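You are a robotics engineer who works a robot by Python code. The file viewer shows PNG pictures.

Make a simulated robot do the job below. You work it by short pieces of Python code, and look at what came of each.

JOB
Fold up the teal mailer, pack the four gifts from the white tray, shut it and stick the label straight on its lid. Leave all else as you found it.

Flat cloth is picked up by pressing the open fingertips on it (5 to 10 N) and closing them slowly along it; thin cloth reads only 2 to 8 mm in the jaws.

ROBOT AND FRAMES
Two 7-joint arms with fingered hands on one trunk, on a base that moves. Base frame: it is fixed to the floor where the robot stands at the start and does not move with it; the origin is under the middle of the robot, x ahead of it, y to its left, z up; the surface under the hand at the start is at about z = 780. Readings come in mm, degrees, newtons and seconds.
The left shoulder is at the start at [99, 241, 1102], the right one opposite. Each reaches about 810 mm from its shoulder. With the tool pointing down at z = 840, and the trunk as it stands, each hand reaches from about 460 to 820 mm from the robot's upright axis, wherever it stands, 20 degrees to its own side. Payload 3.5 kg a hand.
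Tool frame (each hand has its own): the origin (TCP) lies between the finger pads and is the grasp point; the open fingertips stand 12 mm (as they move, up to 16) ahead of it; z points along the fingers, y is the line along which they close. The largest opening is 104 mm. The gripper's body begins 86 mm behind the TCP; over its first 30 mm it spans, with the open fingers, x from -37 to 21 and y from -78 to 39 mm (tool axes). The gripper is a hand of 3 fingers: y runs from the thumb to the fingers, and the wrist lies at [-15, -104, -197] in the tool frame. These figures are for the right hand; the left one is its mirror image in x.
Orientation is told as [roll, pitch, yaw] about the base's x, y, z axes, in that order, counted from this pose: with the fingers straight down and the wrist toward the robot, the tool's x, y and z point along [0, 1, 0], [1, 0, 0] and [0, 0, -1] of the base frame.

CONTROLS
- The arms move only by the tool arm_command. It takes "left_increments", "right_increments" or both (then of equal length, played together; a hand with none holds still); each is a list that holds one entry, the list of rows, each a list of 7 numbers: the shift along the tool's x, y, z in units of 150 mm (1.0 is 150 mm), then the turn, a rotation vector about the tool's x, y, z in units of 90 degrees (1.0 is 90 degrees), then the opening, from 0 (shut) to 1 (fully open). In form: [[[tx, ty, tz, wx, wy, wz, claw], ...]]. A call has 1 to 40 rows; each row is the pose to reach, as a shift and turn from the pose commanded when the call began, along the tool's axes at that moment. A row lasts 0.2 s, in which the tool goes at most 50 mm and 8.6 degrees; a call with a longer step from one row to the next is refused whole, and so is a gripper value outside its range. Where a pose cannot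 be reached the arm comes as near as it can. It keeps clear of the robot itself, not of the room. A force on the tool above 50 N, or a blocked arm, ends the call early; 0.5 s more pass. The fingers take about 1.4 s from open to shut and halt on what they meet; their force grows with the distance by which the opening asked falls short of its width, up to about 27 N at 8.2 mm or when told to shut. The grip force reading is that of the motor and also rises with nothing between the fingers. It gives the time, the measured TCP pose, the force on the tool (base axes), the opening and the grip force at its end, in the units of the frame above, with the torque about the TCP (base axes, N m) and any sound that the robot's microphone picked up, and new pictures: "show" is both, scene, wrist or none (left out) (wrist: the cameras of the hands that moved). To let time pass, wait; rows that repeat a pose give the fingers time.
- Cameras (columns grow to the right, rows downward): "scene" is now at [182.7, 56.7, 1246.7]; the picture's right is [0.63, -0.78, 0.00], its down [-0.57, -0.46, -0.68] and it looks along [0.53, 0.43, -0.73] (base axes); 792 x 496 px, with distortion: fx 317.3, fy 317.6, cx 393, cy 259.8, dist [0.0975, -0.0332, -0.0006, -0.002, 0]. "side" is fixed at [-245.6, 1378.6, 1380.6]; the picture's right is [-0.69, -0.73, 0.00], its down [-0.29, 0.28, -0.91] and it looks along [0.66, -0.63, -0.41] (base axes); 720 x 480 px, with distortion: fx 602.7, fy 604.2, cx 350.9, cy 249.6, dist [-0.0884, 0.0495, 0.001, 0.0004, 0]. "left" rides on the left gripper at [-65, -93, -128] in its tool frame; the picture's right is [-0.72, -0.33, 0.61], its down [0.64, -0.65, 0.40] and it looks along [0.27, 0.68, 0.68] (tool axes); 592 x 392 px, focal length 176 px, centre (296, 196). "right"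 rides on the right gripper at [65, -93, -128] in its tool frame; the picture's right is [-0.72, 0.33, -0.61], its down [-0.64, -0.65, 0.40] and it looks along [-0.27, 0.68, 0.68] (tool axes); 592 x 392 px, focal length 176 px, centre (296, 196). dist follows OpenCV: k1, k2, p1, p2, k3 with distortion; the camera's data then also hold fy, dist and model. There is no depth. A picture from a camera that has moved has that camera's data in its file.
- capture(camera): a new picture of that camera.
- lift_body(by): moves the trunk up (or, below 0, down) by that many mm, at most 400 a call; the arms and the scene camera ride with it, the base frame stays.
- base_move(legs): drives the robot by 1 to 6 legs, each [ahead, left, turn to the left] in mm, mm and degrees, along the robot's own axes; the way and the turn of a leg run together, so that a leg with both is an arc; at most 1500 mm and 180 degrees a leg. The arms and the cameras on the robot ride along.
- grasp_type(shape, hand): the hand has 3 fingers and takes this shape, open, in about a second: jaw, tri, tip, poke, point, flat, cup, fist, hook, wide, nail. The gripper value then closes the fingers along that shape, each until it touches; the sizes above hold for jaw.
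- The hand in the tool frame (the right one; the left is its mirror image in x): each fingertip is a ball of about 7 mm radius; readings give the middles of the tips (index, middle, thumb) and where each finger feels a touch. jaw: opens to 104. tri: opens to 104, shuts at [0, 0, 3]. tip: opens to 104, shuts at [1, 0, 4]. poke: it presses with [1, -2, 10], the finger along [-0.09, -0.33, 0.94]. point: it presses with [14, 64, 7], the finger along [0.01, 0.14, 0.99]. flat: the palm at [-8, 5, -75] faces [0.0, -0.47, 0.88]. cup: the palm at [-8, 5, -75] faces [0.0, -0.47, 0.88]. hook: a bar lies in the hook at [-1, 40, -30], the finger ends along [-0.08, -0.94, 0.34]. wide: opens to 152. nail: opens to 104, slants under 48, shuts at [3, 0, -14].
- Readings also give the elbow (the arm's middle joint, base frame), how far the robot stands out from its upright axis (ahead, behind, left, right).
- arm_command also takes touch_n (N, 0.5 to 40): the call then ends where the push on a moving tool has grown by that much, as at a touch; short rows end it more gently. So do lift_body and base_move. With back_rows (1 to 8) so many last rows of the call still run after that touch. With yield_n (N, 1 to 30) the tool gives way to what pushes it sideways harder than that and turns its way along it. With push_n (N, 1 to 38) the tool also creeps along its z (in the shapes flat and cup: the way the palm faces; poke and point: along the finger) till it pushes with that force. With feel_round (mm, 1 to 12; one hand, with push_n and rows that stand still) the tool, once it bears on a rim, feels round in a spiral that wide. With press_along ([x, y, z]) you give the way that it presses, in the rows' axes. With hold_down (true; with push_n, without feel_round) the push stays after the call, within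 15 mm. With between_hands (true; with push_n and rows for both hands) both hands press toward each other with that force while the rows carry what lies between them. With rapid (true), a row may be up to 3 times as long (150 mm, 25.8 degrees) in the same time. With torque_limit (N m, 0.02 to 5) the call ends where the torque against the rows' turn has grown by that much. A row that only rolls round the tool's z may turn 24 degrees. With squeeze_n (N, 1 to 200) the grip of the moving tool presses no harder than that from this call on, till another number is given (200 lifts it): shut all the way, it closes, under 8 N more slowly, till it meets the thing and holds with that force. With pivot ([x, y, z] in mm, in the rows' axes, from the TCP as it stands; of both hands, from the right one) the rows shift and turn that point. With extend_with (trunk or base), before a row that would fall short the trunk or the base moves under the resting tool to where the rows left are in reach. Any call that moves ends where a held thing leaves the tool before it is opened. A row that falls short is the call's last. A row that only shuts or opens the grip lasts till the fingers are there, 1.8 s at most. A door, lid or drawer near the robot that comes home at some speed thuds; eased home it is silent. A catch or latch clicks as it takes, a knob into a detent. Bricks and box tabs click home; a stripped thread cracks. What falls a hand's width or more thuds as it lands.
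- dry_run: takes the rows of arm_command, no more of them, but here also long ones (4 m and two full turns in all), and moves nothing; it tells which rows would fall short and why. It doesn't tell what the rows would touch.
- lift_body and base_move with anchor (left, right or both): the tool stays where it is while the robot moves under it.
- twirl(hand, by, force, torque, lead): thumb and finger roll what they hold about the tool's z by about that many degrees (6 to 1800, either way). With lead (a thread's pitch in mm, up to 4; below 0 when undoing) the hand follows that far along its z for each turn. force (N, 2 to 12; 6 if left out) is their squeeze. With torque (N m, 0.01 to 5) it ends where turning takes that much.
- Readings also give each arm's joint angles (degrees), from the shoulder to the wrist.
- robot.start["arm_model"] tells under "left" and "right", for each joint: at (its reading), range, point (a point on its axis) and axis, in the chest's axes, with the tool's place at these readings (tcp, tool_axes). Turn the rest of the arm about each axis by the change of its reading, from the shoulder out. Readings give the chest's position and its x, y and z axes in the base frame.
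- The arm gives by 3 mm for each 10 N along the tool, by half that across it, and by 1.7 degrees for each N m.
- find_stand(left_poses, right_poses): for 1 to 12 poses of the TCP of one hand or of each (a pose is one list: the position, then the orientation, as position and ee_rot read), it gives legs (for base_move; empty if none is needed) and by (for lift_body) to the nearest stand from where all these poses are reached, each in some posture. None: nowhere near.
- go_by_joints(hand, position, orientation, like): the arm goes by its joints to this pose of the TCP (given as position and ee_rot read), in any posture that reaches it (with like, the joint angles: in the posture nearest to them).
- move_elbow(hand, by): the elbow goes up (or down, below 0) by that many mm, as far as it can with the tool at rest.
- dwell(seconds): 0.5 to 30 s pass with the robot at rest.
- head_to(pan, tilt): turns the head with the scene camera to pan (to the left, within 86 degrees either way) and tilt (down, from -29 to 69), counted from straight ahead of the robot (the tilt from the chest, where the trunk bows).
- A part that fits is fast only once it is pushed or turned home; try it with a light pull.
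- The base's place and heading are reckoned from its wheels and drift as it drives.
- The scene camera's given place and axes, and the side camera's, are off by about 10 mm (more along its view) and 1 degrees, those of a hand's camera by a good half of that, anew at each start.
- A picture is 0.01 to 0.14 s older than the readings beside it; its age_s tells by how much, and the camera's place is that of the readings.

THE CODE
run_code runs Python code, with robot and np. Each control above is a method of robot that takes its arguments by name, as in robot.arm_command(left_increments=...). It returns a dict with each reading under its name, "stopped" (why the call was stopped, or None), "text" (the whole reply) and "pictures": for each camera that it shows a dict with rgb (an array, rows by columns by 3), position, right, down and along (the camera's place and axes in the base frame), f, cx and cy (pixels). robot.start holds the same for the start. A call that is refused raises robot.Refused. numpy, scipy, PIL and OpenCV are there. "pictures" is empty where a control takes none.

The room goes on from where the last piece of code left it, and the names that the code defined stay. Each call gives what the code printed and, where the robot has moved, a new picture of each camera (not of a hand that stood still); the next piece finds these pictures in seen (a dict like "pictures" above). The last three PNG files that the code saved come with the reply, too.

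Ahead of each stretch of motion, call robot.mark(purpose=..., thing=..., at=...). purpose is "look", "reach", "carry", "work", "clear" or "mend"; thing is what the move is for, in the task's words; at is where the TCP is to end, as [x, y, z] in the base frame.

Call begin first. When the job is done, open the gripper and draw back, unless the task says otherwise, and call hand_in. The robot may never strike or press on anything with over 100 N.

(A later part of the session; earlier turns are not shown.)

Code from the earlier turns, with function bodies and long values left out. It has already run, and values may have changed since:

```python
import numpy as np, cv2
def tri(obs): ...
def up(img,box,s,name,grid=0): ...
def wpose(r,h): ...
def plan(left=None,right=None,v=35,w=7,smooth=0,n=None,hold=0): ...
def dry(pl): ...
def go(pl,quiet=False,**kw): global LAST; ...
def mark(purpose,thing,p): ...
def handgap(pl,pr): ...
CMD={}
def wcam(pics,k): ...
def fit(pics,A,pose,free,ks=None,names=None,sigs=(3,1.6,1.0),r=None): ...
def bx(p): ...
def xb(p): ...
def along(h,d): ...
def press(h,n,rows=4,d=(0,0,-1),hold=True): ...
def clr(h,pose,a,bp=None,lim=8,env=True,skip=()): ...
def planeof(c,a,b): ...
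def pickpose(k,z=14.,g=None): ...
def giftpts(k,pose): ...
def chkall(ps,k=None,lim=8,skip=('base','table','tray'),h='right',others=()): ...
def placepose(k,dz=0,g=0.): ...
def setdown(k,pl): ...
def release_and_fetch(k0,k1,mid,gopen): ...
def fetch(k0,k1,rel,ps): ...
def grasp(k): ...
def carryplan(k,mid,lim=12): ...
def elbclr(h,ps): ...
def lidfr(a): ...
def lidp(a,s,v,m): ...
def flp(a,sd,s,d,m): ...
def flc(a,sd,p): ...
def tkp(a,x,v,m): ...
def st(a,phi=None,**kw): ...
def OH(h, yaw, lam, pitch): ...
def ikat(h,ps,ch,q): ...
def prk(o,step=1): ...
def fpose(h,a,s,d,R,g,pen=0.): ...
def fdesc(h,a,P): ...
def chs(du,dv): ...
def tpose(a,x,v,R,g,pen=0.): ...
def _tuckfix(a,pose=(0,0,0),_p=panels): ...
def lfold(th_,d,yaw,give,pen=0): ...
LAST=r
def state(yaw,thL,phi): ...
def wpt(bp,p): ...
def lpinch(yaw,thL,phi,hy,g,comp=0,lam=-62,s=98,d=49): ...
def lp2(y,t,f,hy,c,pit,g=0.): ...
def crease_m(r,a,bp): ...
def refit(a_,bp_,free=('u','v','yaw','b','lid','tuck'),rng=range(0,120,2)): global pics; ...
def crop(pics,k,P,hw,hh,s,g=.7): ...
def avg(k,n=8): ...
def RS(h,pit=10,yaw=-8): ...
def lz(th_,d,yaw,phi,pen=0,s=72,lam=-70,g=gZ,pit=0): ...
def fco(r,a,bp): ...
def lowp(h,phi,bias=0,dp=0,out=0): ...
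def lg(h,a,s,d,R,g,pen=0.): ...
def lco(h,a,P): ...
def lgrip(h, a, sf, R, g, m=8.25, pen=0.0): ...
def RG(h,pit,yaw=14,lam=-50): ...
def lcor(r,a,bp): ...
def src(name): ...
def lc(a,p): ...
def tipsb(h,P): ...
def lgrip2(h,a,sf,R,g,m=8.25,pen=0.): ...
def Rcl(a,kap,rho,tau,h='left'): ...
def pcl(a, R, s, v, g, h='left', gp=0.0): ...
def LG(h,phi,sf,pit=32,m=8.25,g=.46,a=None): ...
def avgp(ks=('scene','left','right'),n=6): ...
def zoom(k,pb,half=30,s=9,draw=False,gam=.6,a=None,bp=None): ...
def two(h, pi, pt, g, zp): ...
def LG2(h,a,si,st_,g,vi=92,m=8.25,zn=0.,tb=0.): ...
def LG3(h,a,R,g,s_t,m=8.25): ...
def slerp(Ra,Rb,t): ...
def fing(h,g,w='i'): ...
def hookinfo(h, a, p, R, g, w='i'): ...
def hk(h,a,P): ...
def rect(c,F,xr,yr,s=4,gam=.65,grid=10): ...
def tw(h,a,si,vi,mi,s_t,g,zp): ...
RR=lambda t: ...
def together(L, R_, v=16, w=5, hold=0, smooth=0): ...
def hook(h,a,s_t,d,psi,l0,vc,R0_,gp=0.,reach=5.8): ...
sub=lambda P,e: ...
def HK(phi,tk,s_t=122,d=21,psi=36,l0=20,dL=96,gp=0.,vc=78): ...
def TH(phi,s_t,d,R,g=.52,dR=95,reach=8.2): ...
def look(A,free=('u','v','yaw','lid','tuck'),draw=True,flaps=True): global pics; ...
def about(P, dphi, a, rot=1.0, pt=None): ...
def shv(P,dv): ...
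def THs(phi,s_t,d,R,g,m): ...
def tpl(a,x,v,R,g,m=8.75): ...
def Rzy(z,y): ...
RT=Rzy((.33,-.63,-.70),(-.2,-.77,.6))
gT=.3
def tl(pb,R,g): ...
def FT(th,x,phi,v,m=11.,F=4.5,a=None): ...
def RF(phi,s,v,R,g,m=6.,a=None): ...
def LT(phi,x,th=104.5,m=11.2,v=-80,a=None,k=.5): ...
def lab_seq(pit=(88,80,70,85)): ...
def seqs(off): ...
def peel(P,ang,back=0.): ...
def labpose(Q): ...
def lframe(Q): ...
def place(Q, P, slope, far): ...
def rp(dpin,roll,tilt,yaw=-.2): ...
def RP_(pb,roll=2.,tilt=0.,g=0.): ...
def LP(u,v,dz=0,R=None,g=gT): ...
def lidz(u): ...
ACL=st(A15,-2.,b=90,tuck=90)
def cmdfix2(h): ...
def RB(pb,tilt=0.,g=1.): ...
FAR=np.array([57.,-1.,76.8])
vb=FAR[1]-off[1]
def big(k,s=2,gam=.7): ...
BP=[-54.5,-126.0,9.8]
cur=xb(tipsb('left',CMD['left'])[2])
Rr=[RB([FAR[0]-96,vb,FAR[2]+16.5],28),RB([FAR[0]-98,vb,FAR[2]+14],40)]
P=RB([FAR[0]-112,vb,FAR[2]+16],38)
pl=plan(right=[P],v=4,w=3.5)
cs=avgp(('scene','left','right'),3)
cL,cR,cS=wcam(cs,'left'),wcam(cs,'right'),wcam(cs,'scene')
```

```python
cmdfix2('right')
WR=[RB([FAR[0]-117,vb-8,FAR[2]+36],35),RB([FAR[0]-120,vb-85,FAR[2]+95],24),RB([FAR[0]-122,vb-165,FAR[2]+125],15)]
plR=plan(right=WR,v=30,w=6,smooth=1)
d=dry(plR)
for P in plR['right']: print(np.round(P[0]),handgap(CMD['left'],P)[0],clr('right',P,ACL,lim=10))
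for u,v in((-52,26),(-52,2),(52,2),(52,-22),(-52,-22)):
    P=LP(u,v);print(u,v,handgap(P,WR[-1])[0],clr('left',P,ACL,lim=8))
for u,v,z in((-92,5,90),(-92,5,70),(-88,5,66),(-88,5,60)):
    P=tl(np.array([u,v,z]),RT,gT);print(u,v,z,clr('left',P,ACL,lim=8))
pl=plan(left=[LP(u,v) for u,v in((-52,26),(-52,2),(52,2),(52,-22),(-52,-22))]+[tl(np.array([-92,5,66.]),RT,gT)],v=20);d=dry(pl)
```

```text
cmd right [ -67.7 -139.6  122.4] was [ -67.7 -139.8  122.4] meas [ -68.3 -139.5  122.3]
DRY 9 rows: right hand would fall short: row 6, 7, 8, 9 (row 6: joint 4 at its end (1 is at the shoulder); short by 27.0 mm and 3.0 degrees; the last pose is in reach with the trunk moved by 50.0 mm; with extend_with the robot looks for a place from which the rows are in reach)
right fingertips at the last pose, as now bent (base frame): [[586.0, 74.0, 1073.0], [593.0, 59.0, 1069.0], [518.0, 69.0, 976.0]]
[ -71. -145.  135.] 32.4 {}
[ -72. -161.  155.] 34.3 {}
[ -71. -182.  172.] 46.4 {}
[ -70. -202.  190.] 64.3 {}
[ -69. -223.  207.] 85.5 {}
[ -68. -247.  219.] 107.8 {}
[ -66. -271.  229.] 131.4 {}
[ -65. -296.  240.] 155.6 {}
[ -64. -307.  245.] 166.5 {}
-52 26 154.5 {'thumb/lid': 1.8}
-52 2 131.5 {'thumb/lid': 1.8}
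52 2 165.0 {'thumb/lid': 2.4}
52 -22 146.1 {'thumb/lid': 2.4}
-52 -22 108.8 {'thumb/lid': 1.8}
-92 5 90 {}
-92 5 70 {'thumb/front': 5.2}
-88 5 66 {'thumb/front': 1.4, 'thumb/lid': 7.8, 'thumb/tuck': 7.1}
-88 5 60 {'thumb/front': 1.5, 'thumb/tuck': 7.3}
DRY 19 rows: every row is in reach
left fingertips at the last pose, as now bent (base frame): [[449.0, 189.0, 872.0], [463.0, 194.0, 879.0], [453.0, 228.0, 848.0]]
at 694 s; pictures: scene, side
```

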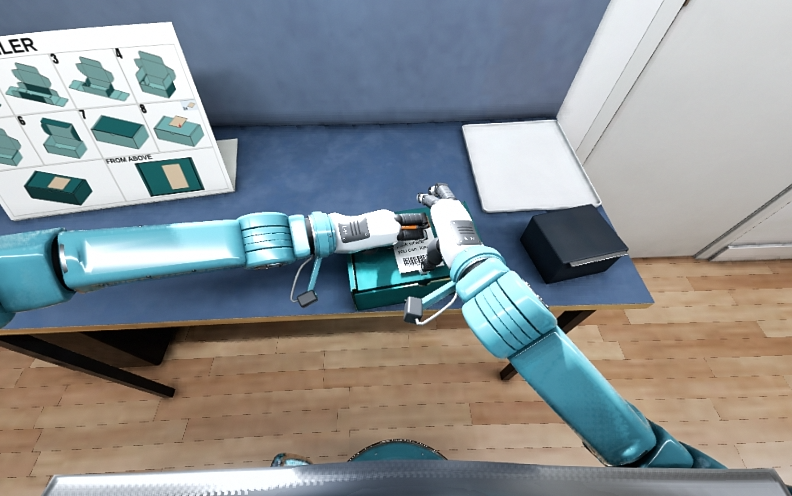

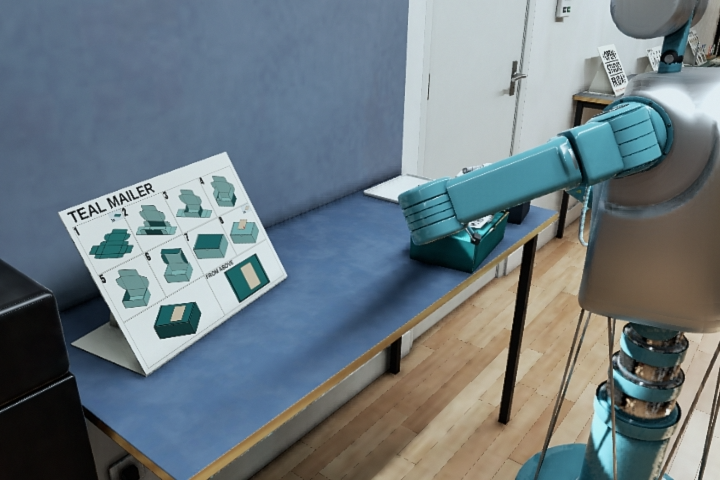

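```python
WR=[RB([FAR[0]-115,vb-8,FAR[2]+36],35),RB([FAR[0]-100,vb-90,FAR[2]+90],25),RB([FAR[0]-78,vb-185,FAR[2]+115],18)]
plR=plan(right=WR,v=32,w=6,smooth=1)
d=dry(plR)
assert 'every row' in d['text']
print(min(handgap(CMD['left'],P)[0] for P in plR['right']))
mark('clear','label',WR[-1][0])
r=go(plR)
cmdfix2('left')
cur=xb(tipsb('left',CMD['left'])[2]);print(cur)
def LW(u,v,z): return tl(np.array([u,v,z]),RT,gT)
wp=[LW(-10,28,cur[2]+2.5),LW(-52,27,cur[2]+.3),LW(-53,4,cur[2]+.3)]
print(np.round(CMD['left'][0],1),[np.round(P[0],1) for P in wp])
pl=plan(left=wp,v=6)
mark('work','label on the lid',wp[-1][0])
r=go(pl,push_n=4.5,press_along=along('left',(0,0,-1)),hold_down=True)
cmdfix2('left')
print([np.round(xb(t),1) for t in tipsb('left',wpose(LAST,'left')[:2]+(gT,))],LAST['left_ft_force'],LAST.get('left_touch'))
cs=avgp(('scene','left','right'),3)
cL,cR,cS=wcam(cs,'left'),wcam(cs,'right'),wcam(cs,'scene')
rect(cL,lambda x,y:bx([-x,37,y]),(-70,90),(60,125),7).save('a.png')
rect(cS,lambda x,y:bx([y,-x,lidz(y)]),(-135,135),(-100,100),4.4).save('c.png')
o=fit(cs,ACL,BP,['u','v','yaw'],ks=['scene','right'])
```

```text
DRY 9 rows: every row is in reach
right fingertips at the last pose, as now bent (base frame): [[638.0, 68.0, 1059.0], [645.0, 53.0, 1055.0], [565.0, 62.0, 966.0]]
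31.2
t 695.9 stopped: None | right joints allow a turn about the tool's z of: [100.0, -300.0]
  right p [ -16.9 -318.5  234.8] err [-1.9 -0.   1.6] 0.8 F [ 0.3 -0.1 -0.3] M [ 0.    0.   -0.03] w 102.1 0.0 
     tips [[20.1, -314.7, 279.6], [25.1, -330.7, 275.9], [-53.4, -314.5, 186.7]] q [17, 60, -27, 135, 159, 40, -92] elb [-413. -590.  229.]
cmd left [ -62.1 -115.6   95.3] was [ -62.1 -115.6   94.8] meas [ -61.7 -115.7  101.4]
[-0.23152001 28.09269229 79.51416735]
[ -62.1 -115.6   95.3] [array([ -71.7, -117.3,   97.8]), array([-113. , -125.5,   95.6]), array([-110. , -148.3,   95.6])]
t 699.0 stopped: None | left joints allow a turn about the tool's z of: [260.0, -70.0]
  left p [-110.2 -148.   101.8] err [0. 0. 0.] 0.0 F [-1.4  2.2  3.2] M [ 0.06  0.01 -0.03] w 30.4 0.0 {'left_still pressing with': 4.5, 'left_touch': [None, None, [-4.5, -26.8, 12.1]]}
     tips [[-115.3, -169.6, 110.9], [-100.3, -165.5, 117.6], [-107.6, -131.7, 85.6]] q [58, 39, -84, 114, 27, -7, 4] elb [-266.  311.  224.]
cmd left [-110.8 -148.2   98.8] was [-110.2 -148.   101.8] meas [-110.2 -148.   101.8]
[array([-67.5, -32.5, 110.9]), array([-51.7, -31.8, 116.9]), array([-53.2,   4.3,  85.9])] [-1.6, 2.0, 3.2] [None, None, [-4.5, -26.8, 12.1]]
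fit {'f': 88.3, 'efL': 90.0, 'dR': 85.5, 'b': 90.0, 'lid': 92.0, 'efR': 91.0, 'ebR': 91.0, 'ebL': 90.0, 'dL': 87.0, 'oR': 90.0, 'iR': 180.0, 'oL': 90.0, 'iL': 180.0, 'tuck': 90.0} [-56.02, -126.3, 10.35] 497
at 699 s; pictures: scene, right, left, side, a.png, c.png
```

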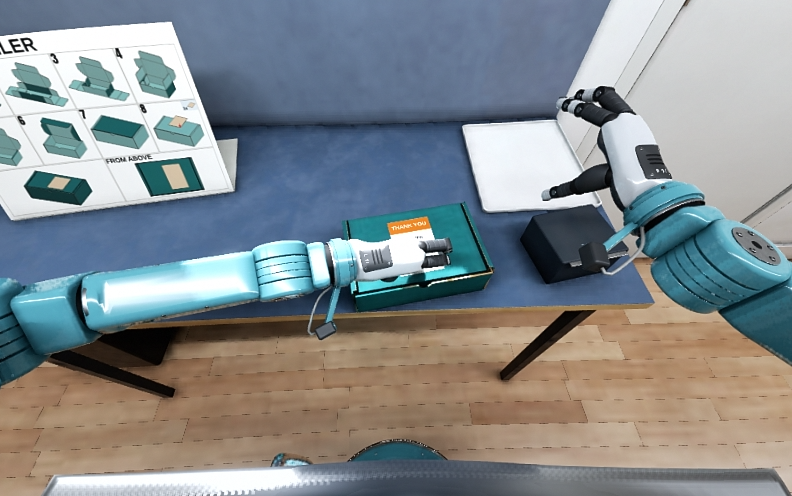

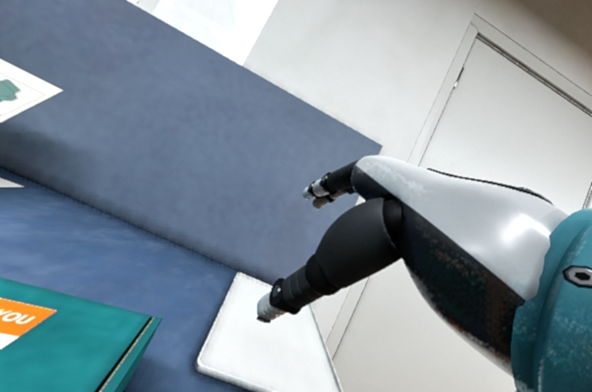

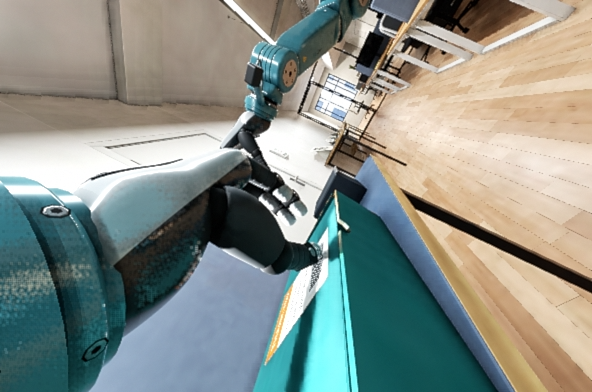

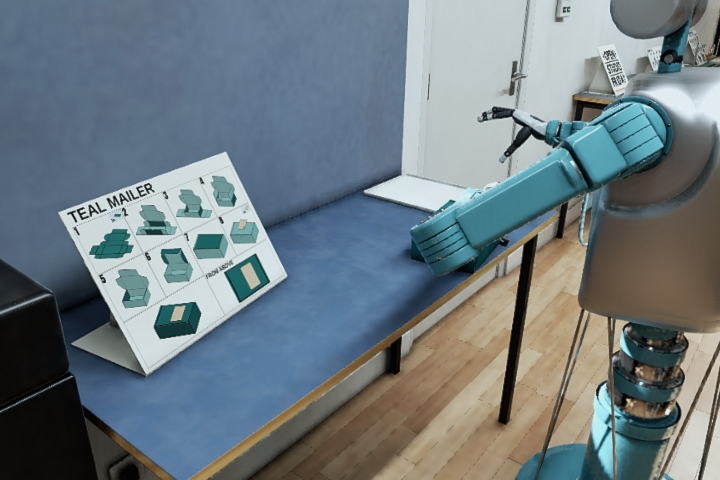

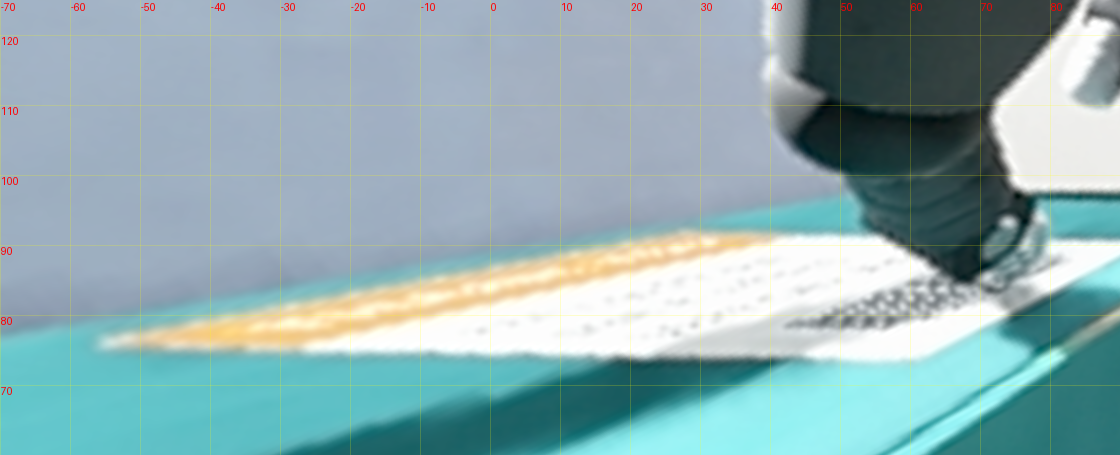

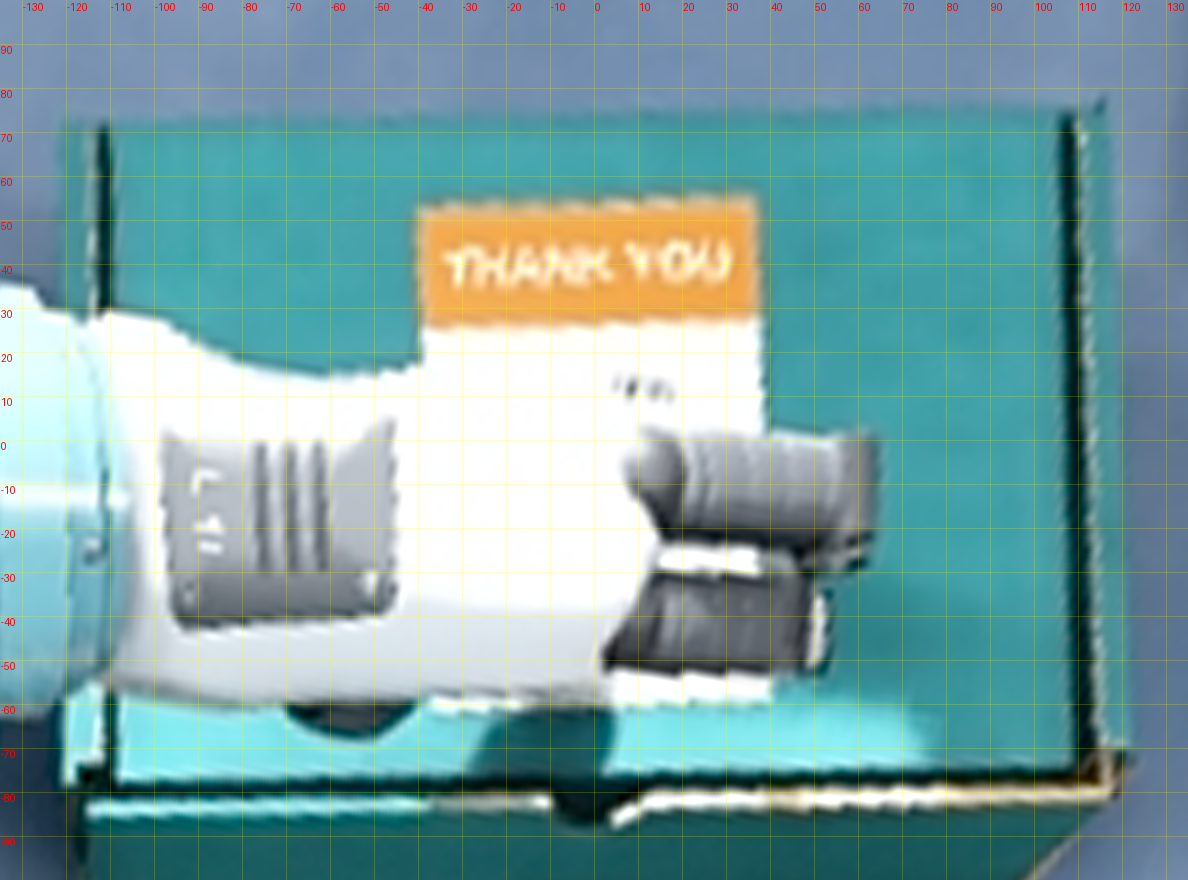

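```python
BP=[-56.3,-126.3,10.4]
cur=xb(tipsb('left',CMD['left'])[2]);print(cur)
z=cur[2]-.5
wp=[LW(50,3,z+2.4),LW(50,-20,z+2.4),LW(-52,-20,z)]
pl=plan(left=wp,v=9)
d=dry(pl)
mark('work','label on the lid',wp[-1][0])
r=go(pl,push_n=5.5,press_along=along('left',(0,0,-1)),hold_down=True)
cmdfix2('left')
print([np.round(xb(t),1) for t in tipsb('left',wpose(LAST,'left')[:2]+(gT,))],LAST['left_ft_force'],LAST.get('left_touch'))
cs=avgp(('scene','left','right'),3)
cL,cR,cS=wcam(cs,'left'),wcam(cs,'right'),wcam(cs,'scene')
rect(cL,lambda x,y:bx([-x,37,y]),(-70,90),(60,125),7).save('a.png')
rect(cS,lambda x,y:bx([y,-x,lidz(y)]),(-135,135),(-100,100),4.4).save('c.png')
o=fit(cs,ACL,BP,['u','v','yaw'],ks=['scene','right'])
```

```text
[-51.9491687    4.70495338  82.90531022]
DRY 27 rows: every row is in reach
left fingertips at the last pose, as now bent (base frame): [[494.0, 174.0, 888.0], [508.0, 180.0, 894.0], [497.0, 214.0, 862.0]]
t 704.9 stopped: None | left joints allow a turn about the tool's z of: [270.0, -60.0]
  left p [-103.6 -172.4  100. ] err [0. 0. 0.] 0.0 F [3.5 0.  6.4] M [ 0.08 -0.1  -0.03] w 30.7 0.1 {'left_still pressing with': 5.5, 'left_touch': [None, None, [-1.4, -26.0, 11.3]]}
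     tips [[-108.6, -194.1, 109.1], [-93.8, -189.9, 115.9], [-100.2, -155.9, 84.3]] q [57, 34, -82, 111, 25, -9, 4] elb [-262.  292.  215.]
cmd left [-105.8 -172.4   97.2] was [-103.6 -172.4  100. ] meas [-103.6 -172.4  100. ]
[array([-63.9, -57. , 109.1]), array([-48.1, -56.4, 115.3]), array([-49.1, -20.4,  84.1])] [3.5, 0.4, 6.4] [None, None, [-1.4, -26.0, 11.3]]
fit {'f': 88.3, 'efL': 90.0, 'dR': 85.5, 'b': 90.0, 'lid': 92.0, 'efR': 91.0, 'ebR': 91.0, 'ebL': 90.0, 'dL': 87.0, 'oR': 90.0, 'iR': 180.0, 'oL': 90.0, 'iL': 180.0, 'tuck': 90.0} [-28.08, -142.94, 3.83] 125
at 705 s; pictures: scene, left, side, a.png, c.png
```

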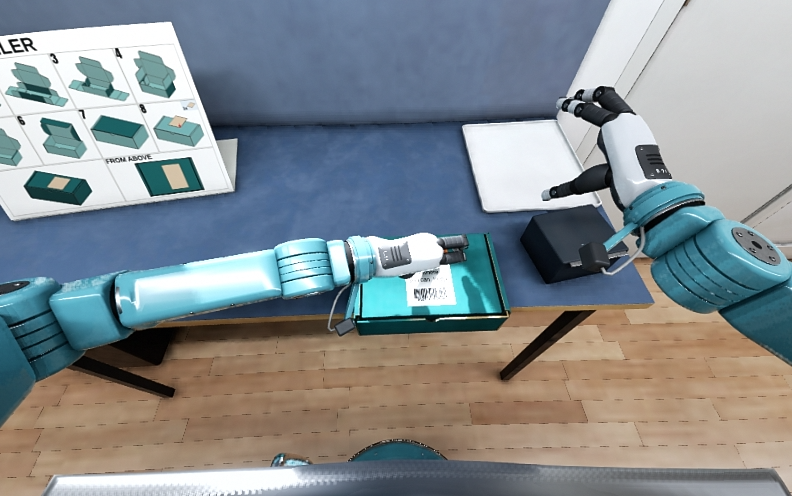

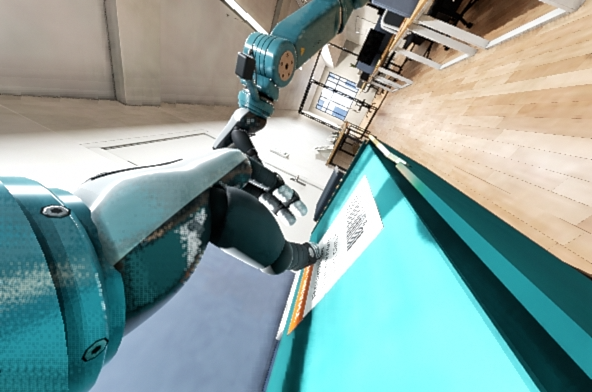

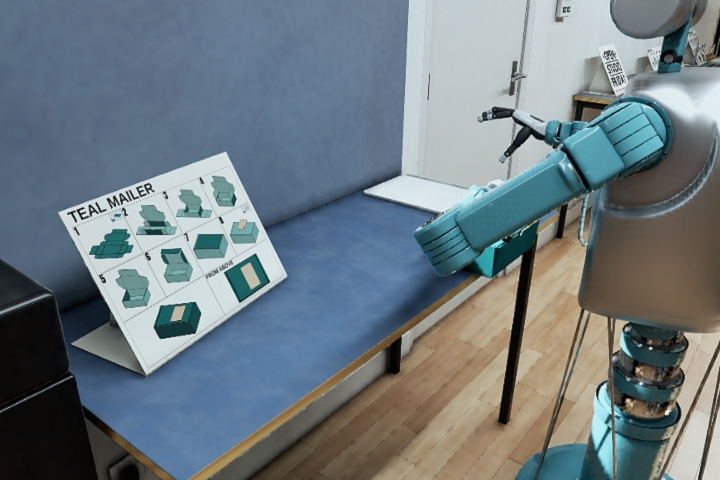

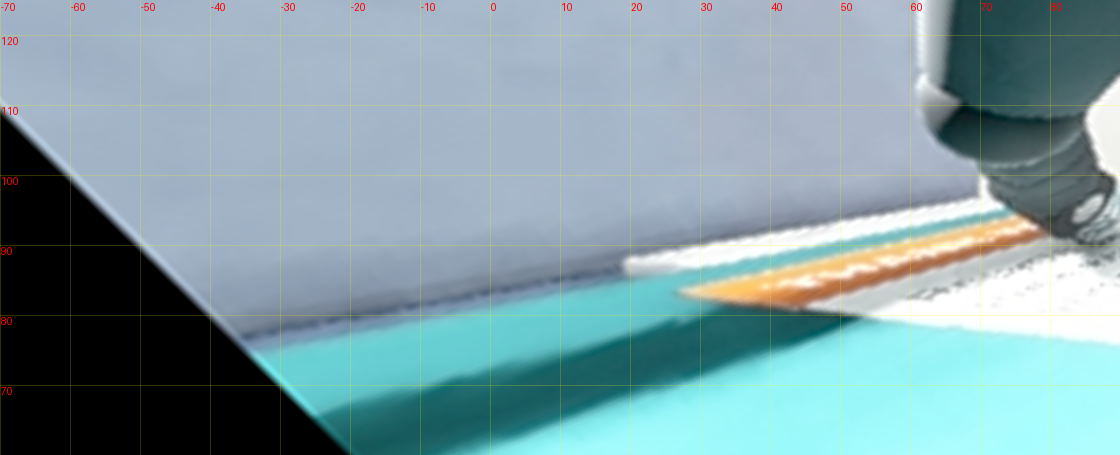

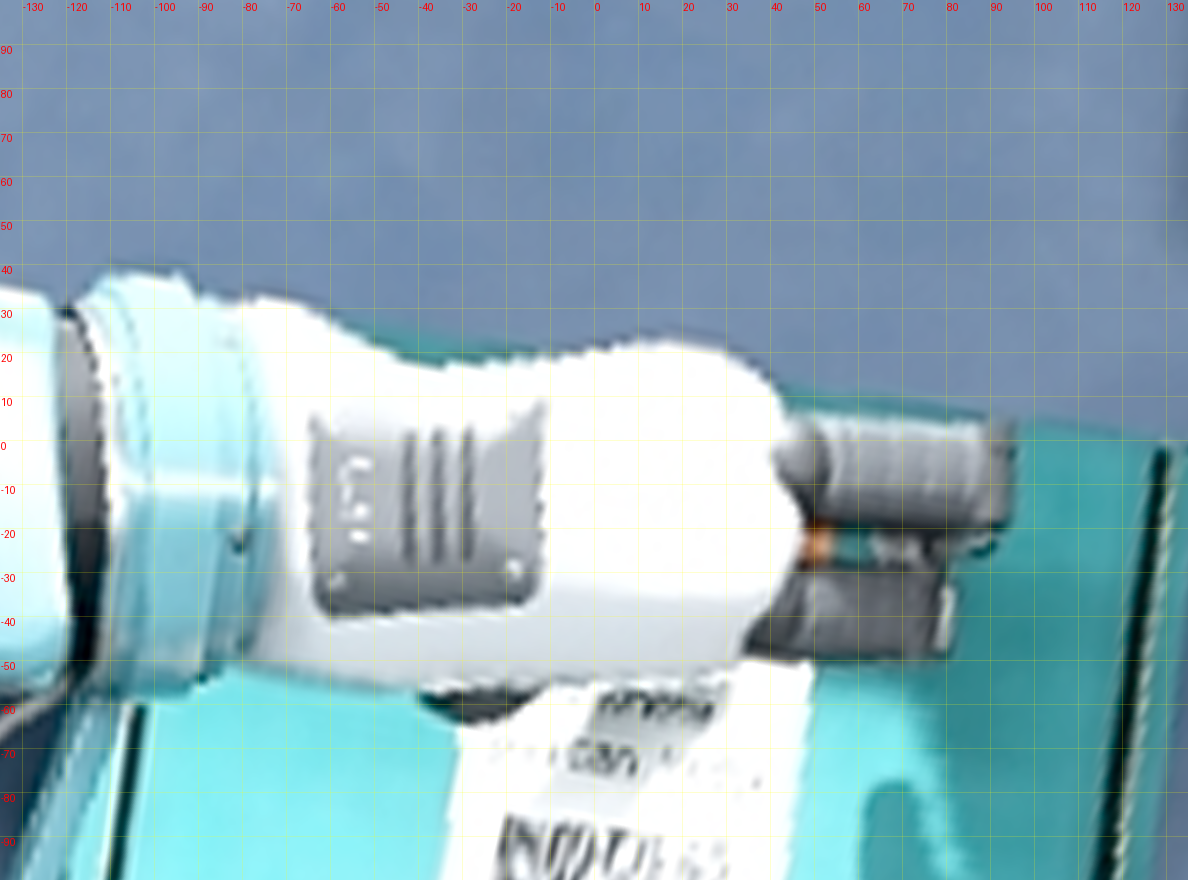

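```python
cs=avgp(('scene','side','left','right'),5)
cL,cR,cS=wcam(cs,'left'),wcam(cs,'right'),wcam(cs,'scene')
for init in ([-120,-146,2.],[-115,-142,1.],[-124,-150,3.]):
    o=fit(cs,ACL,init,['u','v','yaw'],ks=['scene','left'])
rect(cS,lambda x,y:np.array([y,-x,77.]),(0,300),(-230,-10),4).save('a.png')
rect(cS,lambda x,y:np.array([y,-x,0.]),(-50,400),(-230,50),2.6).save('b.png')
up(cs['side']['rgb'],(400,160,580,300),6,'c.png')
```

```text
fit {'f': 88.3, 'efL': 90.0, 'dR': 85.5, 'b': 90.0, 'lid': 92.0, 'efR': 91.0, 'ebR': 91.0, 'ebL': 90.0, 'dL': 87.0, 'oR': 90.0, 'iR': 180.0, 'oL': 90.0, 'iL': 180.0, 'tuck': 90.0} [-114.03, -146.44, 1.48] 538
fit {'f': 88.3, 'efL': 90.0, 'dR': 85.5, 'b': 90.0, 'lid': 92.0, 'efR': 91.0, 'ebR': 91.0, 'ebL': 90.0, 'dL': 87.0, 'oR': 90.0, 'iR': 180.0, 'oL': 90.0, 'iL': 180.0, 'tuck': 90.0} [-114.01, -146.42, 1.48] 538
fit {'f': 88.3, 'efL': 90.0, 'dR': 85.5, 'b': 90.0, 'lid': 92.0, 'efR': 91.0, 'ebR': 91.0, 'ebL': 90.0, 'dL': 87.0, 'oR': 90.0, 'iR': 180.0, 'oL': 90.0, 'iL': 180.0, 'tuck': 90.0} [-114.08, -146.48, 1.58] 538
at 705 s; pictures: a.png, b.png, c.png
```

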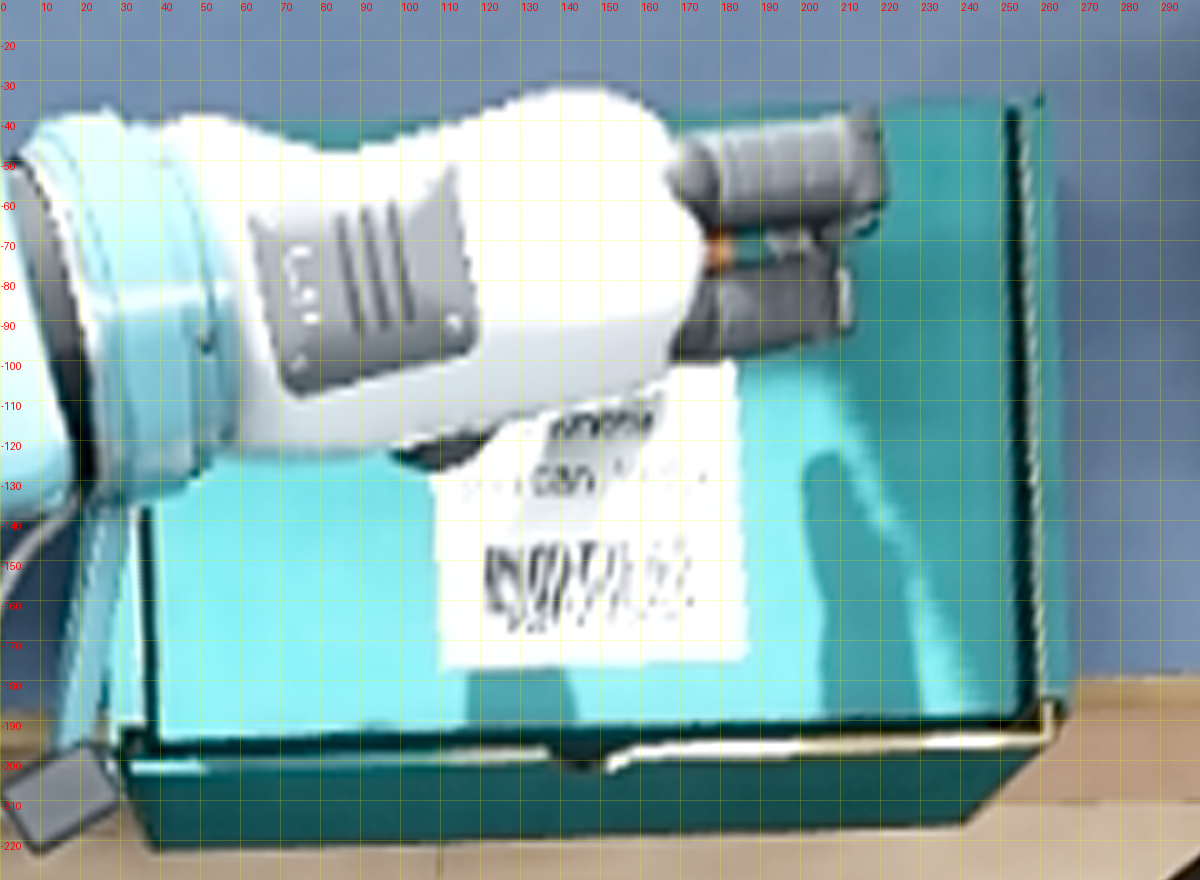

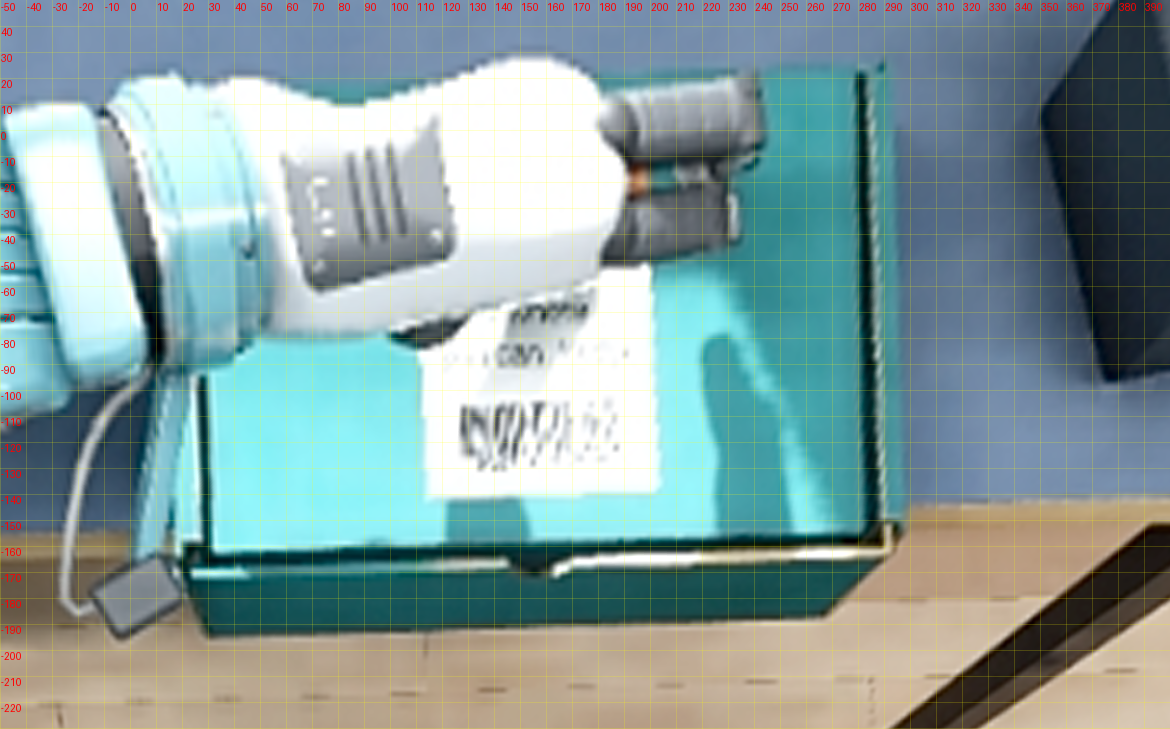

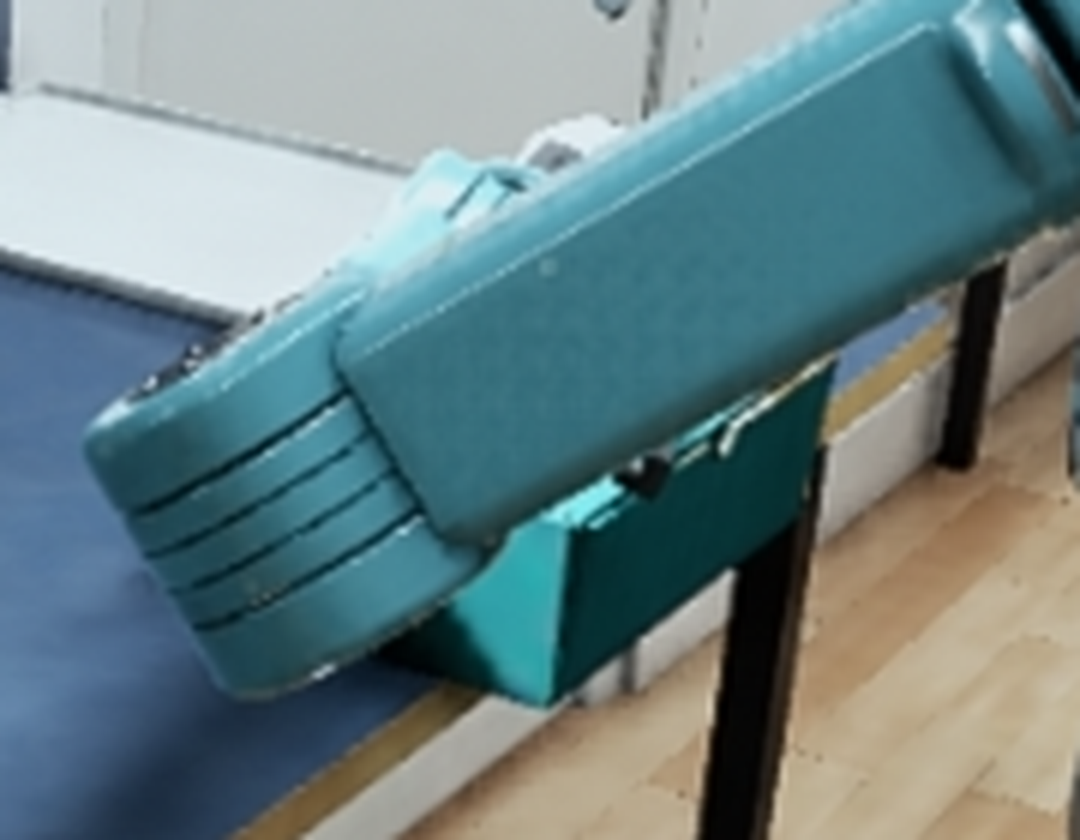

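```python
BP=[-114.0,-146.4,1.5]
print([np.round(xb(t),1) for t in tipsb('left',CMD['left'])])
for g_ in (gT,.45):
  for u,v,z in((-97,16,92),(-97,16,60),(-97,16,42),(-89,16,56),(-89,16,42),(-89,16,36)):
    P=tl(np.array([u,v,z]),RT,g_);print(g_,u,v,z,[np.round(xb(t),0) for t in tipsb('left',P)],clr('left',P,ACL,lim=14))
wp=[LW(11,-9,97),LW(-85,12,102),LW(-99,16,90),LW(-99,16,42),LW(-10,30,42)]
pl=plan(left=wp,v=20);d=dry(pl)
```

```text
[array([  1.6, -47.6, 106.3]), array([ 17.2, -44.5, 112.5]), array([10.6, -9.1, 81.4])]
0.3 -97 16 92 [array([-111.,  -21.,  117.]), array([-96., -20., 123.]), array([-97.,  16.,  92.])] {}
0.3 -97 16 60 [array([-111.,  -21.,   85.]), array([-96., -20.,  91.]), array([-97.,  16.,  60.])] {'thumb/front': 10.5}
0.3 -97 16 42 [array([-111.,  -21.,   67.]), array([-96., -20.,  73.]), array([-97.,  16.,  42.])] {'thumb/front': 11.1, 'finger/front': 9.3}
0.3 -89 16 56 [array([-103.,  -21.,   81.]), array([-88., -20.,  87.]), array([-89.,  16.,  56.])] {'thumb/front': 2.7, 'thumbbase/front': 10.2, 'finger/front': 6.3, 'thumb/lid': 12.2, 'finger/lid': 13.7, 'thumb/tuck': 8.4, 'finger/tuck': 13.7}
0.3 -89 16 42 [array([-103.,  -21.,   67.]), array([-88., -20.,  73.]), array([-89.,  16.,  42.])] {'thumb/front': 3.1, 'thumbbase/front': 9.7, 'finger/front': 1.3, 'finger/lid': 7.1, 'thumb/tuck': 8.9, 'finger/tuck': 7.1}
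0.3 -89 16 36 [array([-103.,  -21.,   61.]), array([-88., -20.,  67.]), array([-89.,  16.,  36.])] {'thumb/front': 3.3, 'thumbbase/front': 9.9, 'finger/front': 1.5, 'finger/lid': 7.6, 'thumb/tuck': 9.1, 'finger/tuck': 7.2}
0.45 -97 16 92 [array([-115.,  -33.,  126.]), array([-99., -32., 132.]), array([-97.,  16.,  92.])] {}
0.45 -97 16 60 [array([-115.,  -33.,   94.]), array([-99., -32., 100.]), array([-97.,  16.,  60.])] {'thumb/front': 10.5}
0.45 -97 16 42 [array([-115.,  -33.,   76.]), array([-99., -32.,  82.]), array([-97.,  16.,  42.])] {'thumb/front': 11.1, 'finger/front': 13.3}
0.45 -89 16 56 [array([-107.,  -33.,   90.]), array([-91., -32.,  96.]), array([-89.,  16.,  56.])] {'thumb/front': 2.7, 'thumbbase/front': 11.8, 'thumb/lid': 12.2, 'thumb/tuck': 8.4}
0.45 -89 16 42 [array([-107.,  -33.,   76.]), array([-91., -32.,  82.]), array([-89.,  16.,  42.])] {'thumb/front': 3.1, 'thumbbase/front': 10.5, 'finger/front': 5.9, 'finger/lid': 13.2, 'thumb/tuck': 8.9, 'finger/tuck': 13.2}
0.45 -89 16 36 [array([-107.,  -33.,   70.]), array([-91., -32.,  76.]), array([-89.,  16.,  36.])] {'thumb/front': 3.3, 'thumbbase/front': 10.7, 'finger/front': 4.3, 'finger/lid': 10.8, 'thumb/tuck': 9.1, 'finger/tuck': 10.8}
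DRY 15 rows: every row is in reach
left fingertips at the last pose, as now bent (base frame): [[462.0, 211.0, 847.0], [478.0, 214.0, 853.0], [472.0, 249.0, 823.0]]
at 705 s; pictures: scene, side
```

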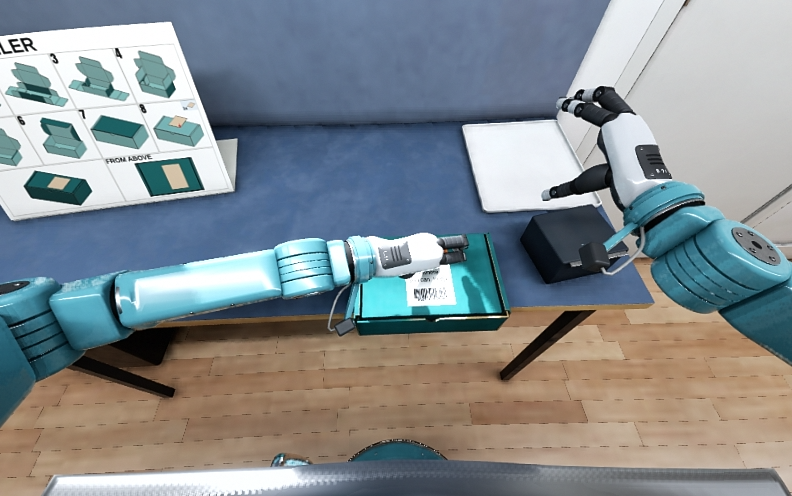

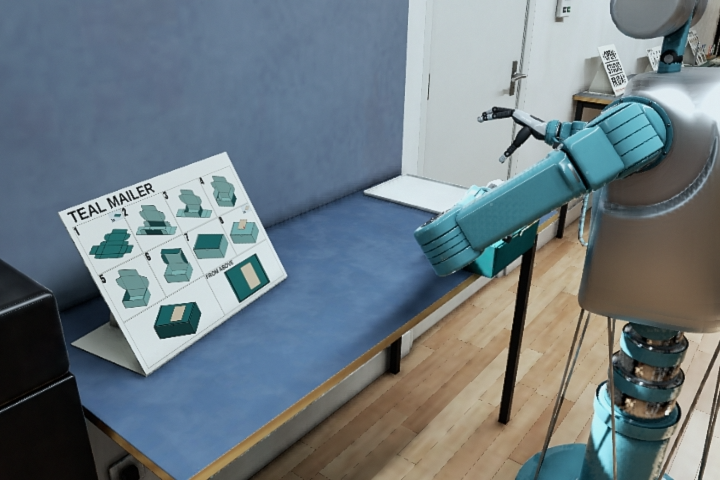

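```python
P=LW(12.5,-9,94)
pl=plan(left=[P],v=4)
mark('mend','teal mailer (push it back from the table edge)',P[0])
r=go(pl)
cs=avgp(('scene','side','left'),3)
o=fit(cs,ACL,BP,['u','v','yaw'],ks=['scene','left'])
up(cs['left']['rgb'],(250,130,450,350),5,'a.png')
up(cs['side']['rgb'],(400,160,580,300),6,'c.png')
```

```text
t 706.4 stopped: None | left joints allow a turn about the tool's z of: [150.0, -70.0]
  left p [-105.9 -171.1  108.6] err [ 0.4  0.6 -1.2] 0.5 F [-1.4  0.2 -0.6] M [-0.03  0.02 -0.02] w 31.6 0.0 
     tips [[-114.0, -191.8, 117.7], [-98.6, -189.8, 124.4], [-101.9, -153.6, 91.4]] q [74, 34, -98, 107, 32, 4, 8] elb [-221.  287.  275.]
fit {'f': 88.3, 'efL': 90.0, 'dR': 85.5, 'b': 90.0, 'lid': 92.0, 'efR': 91.0, 'ebR': 91.0, 'ebL': 90.0, 'dL': 87.0, 'oR': 90.0, 'iR': 180.0, 'oL': 90.0, 'iL': 180.0, 'tuck': 90.0} [-117.27, -144.41, 1.13] 565
at 706 s; pictures: scene, left, side, a.png, c.png
```

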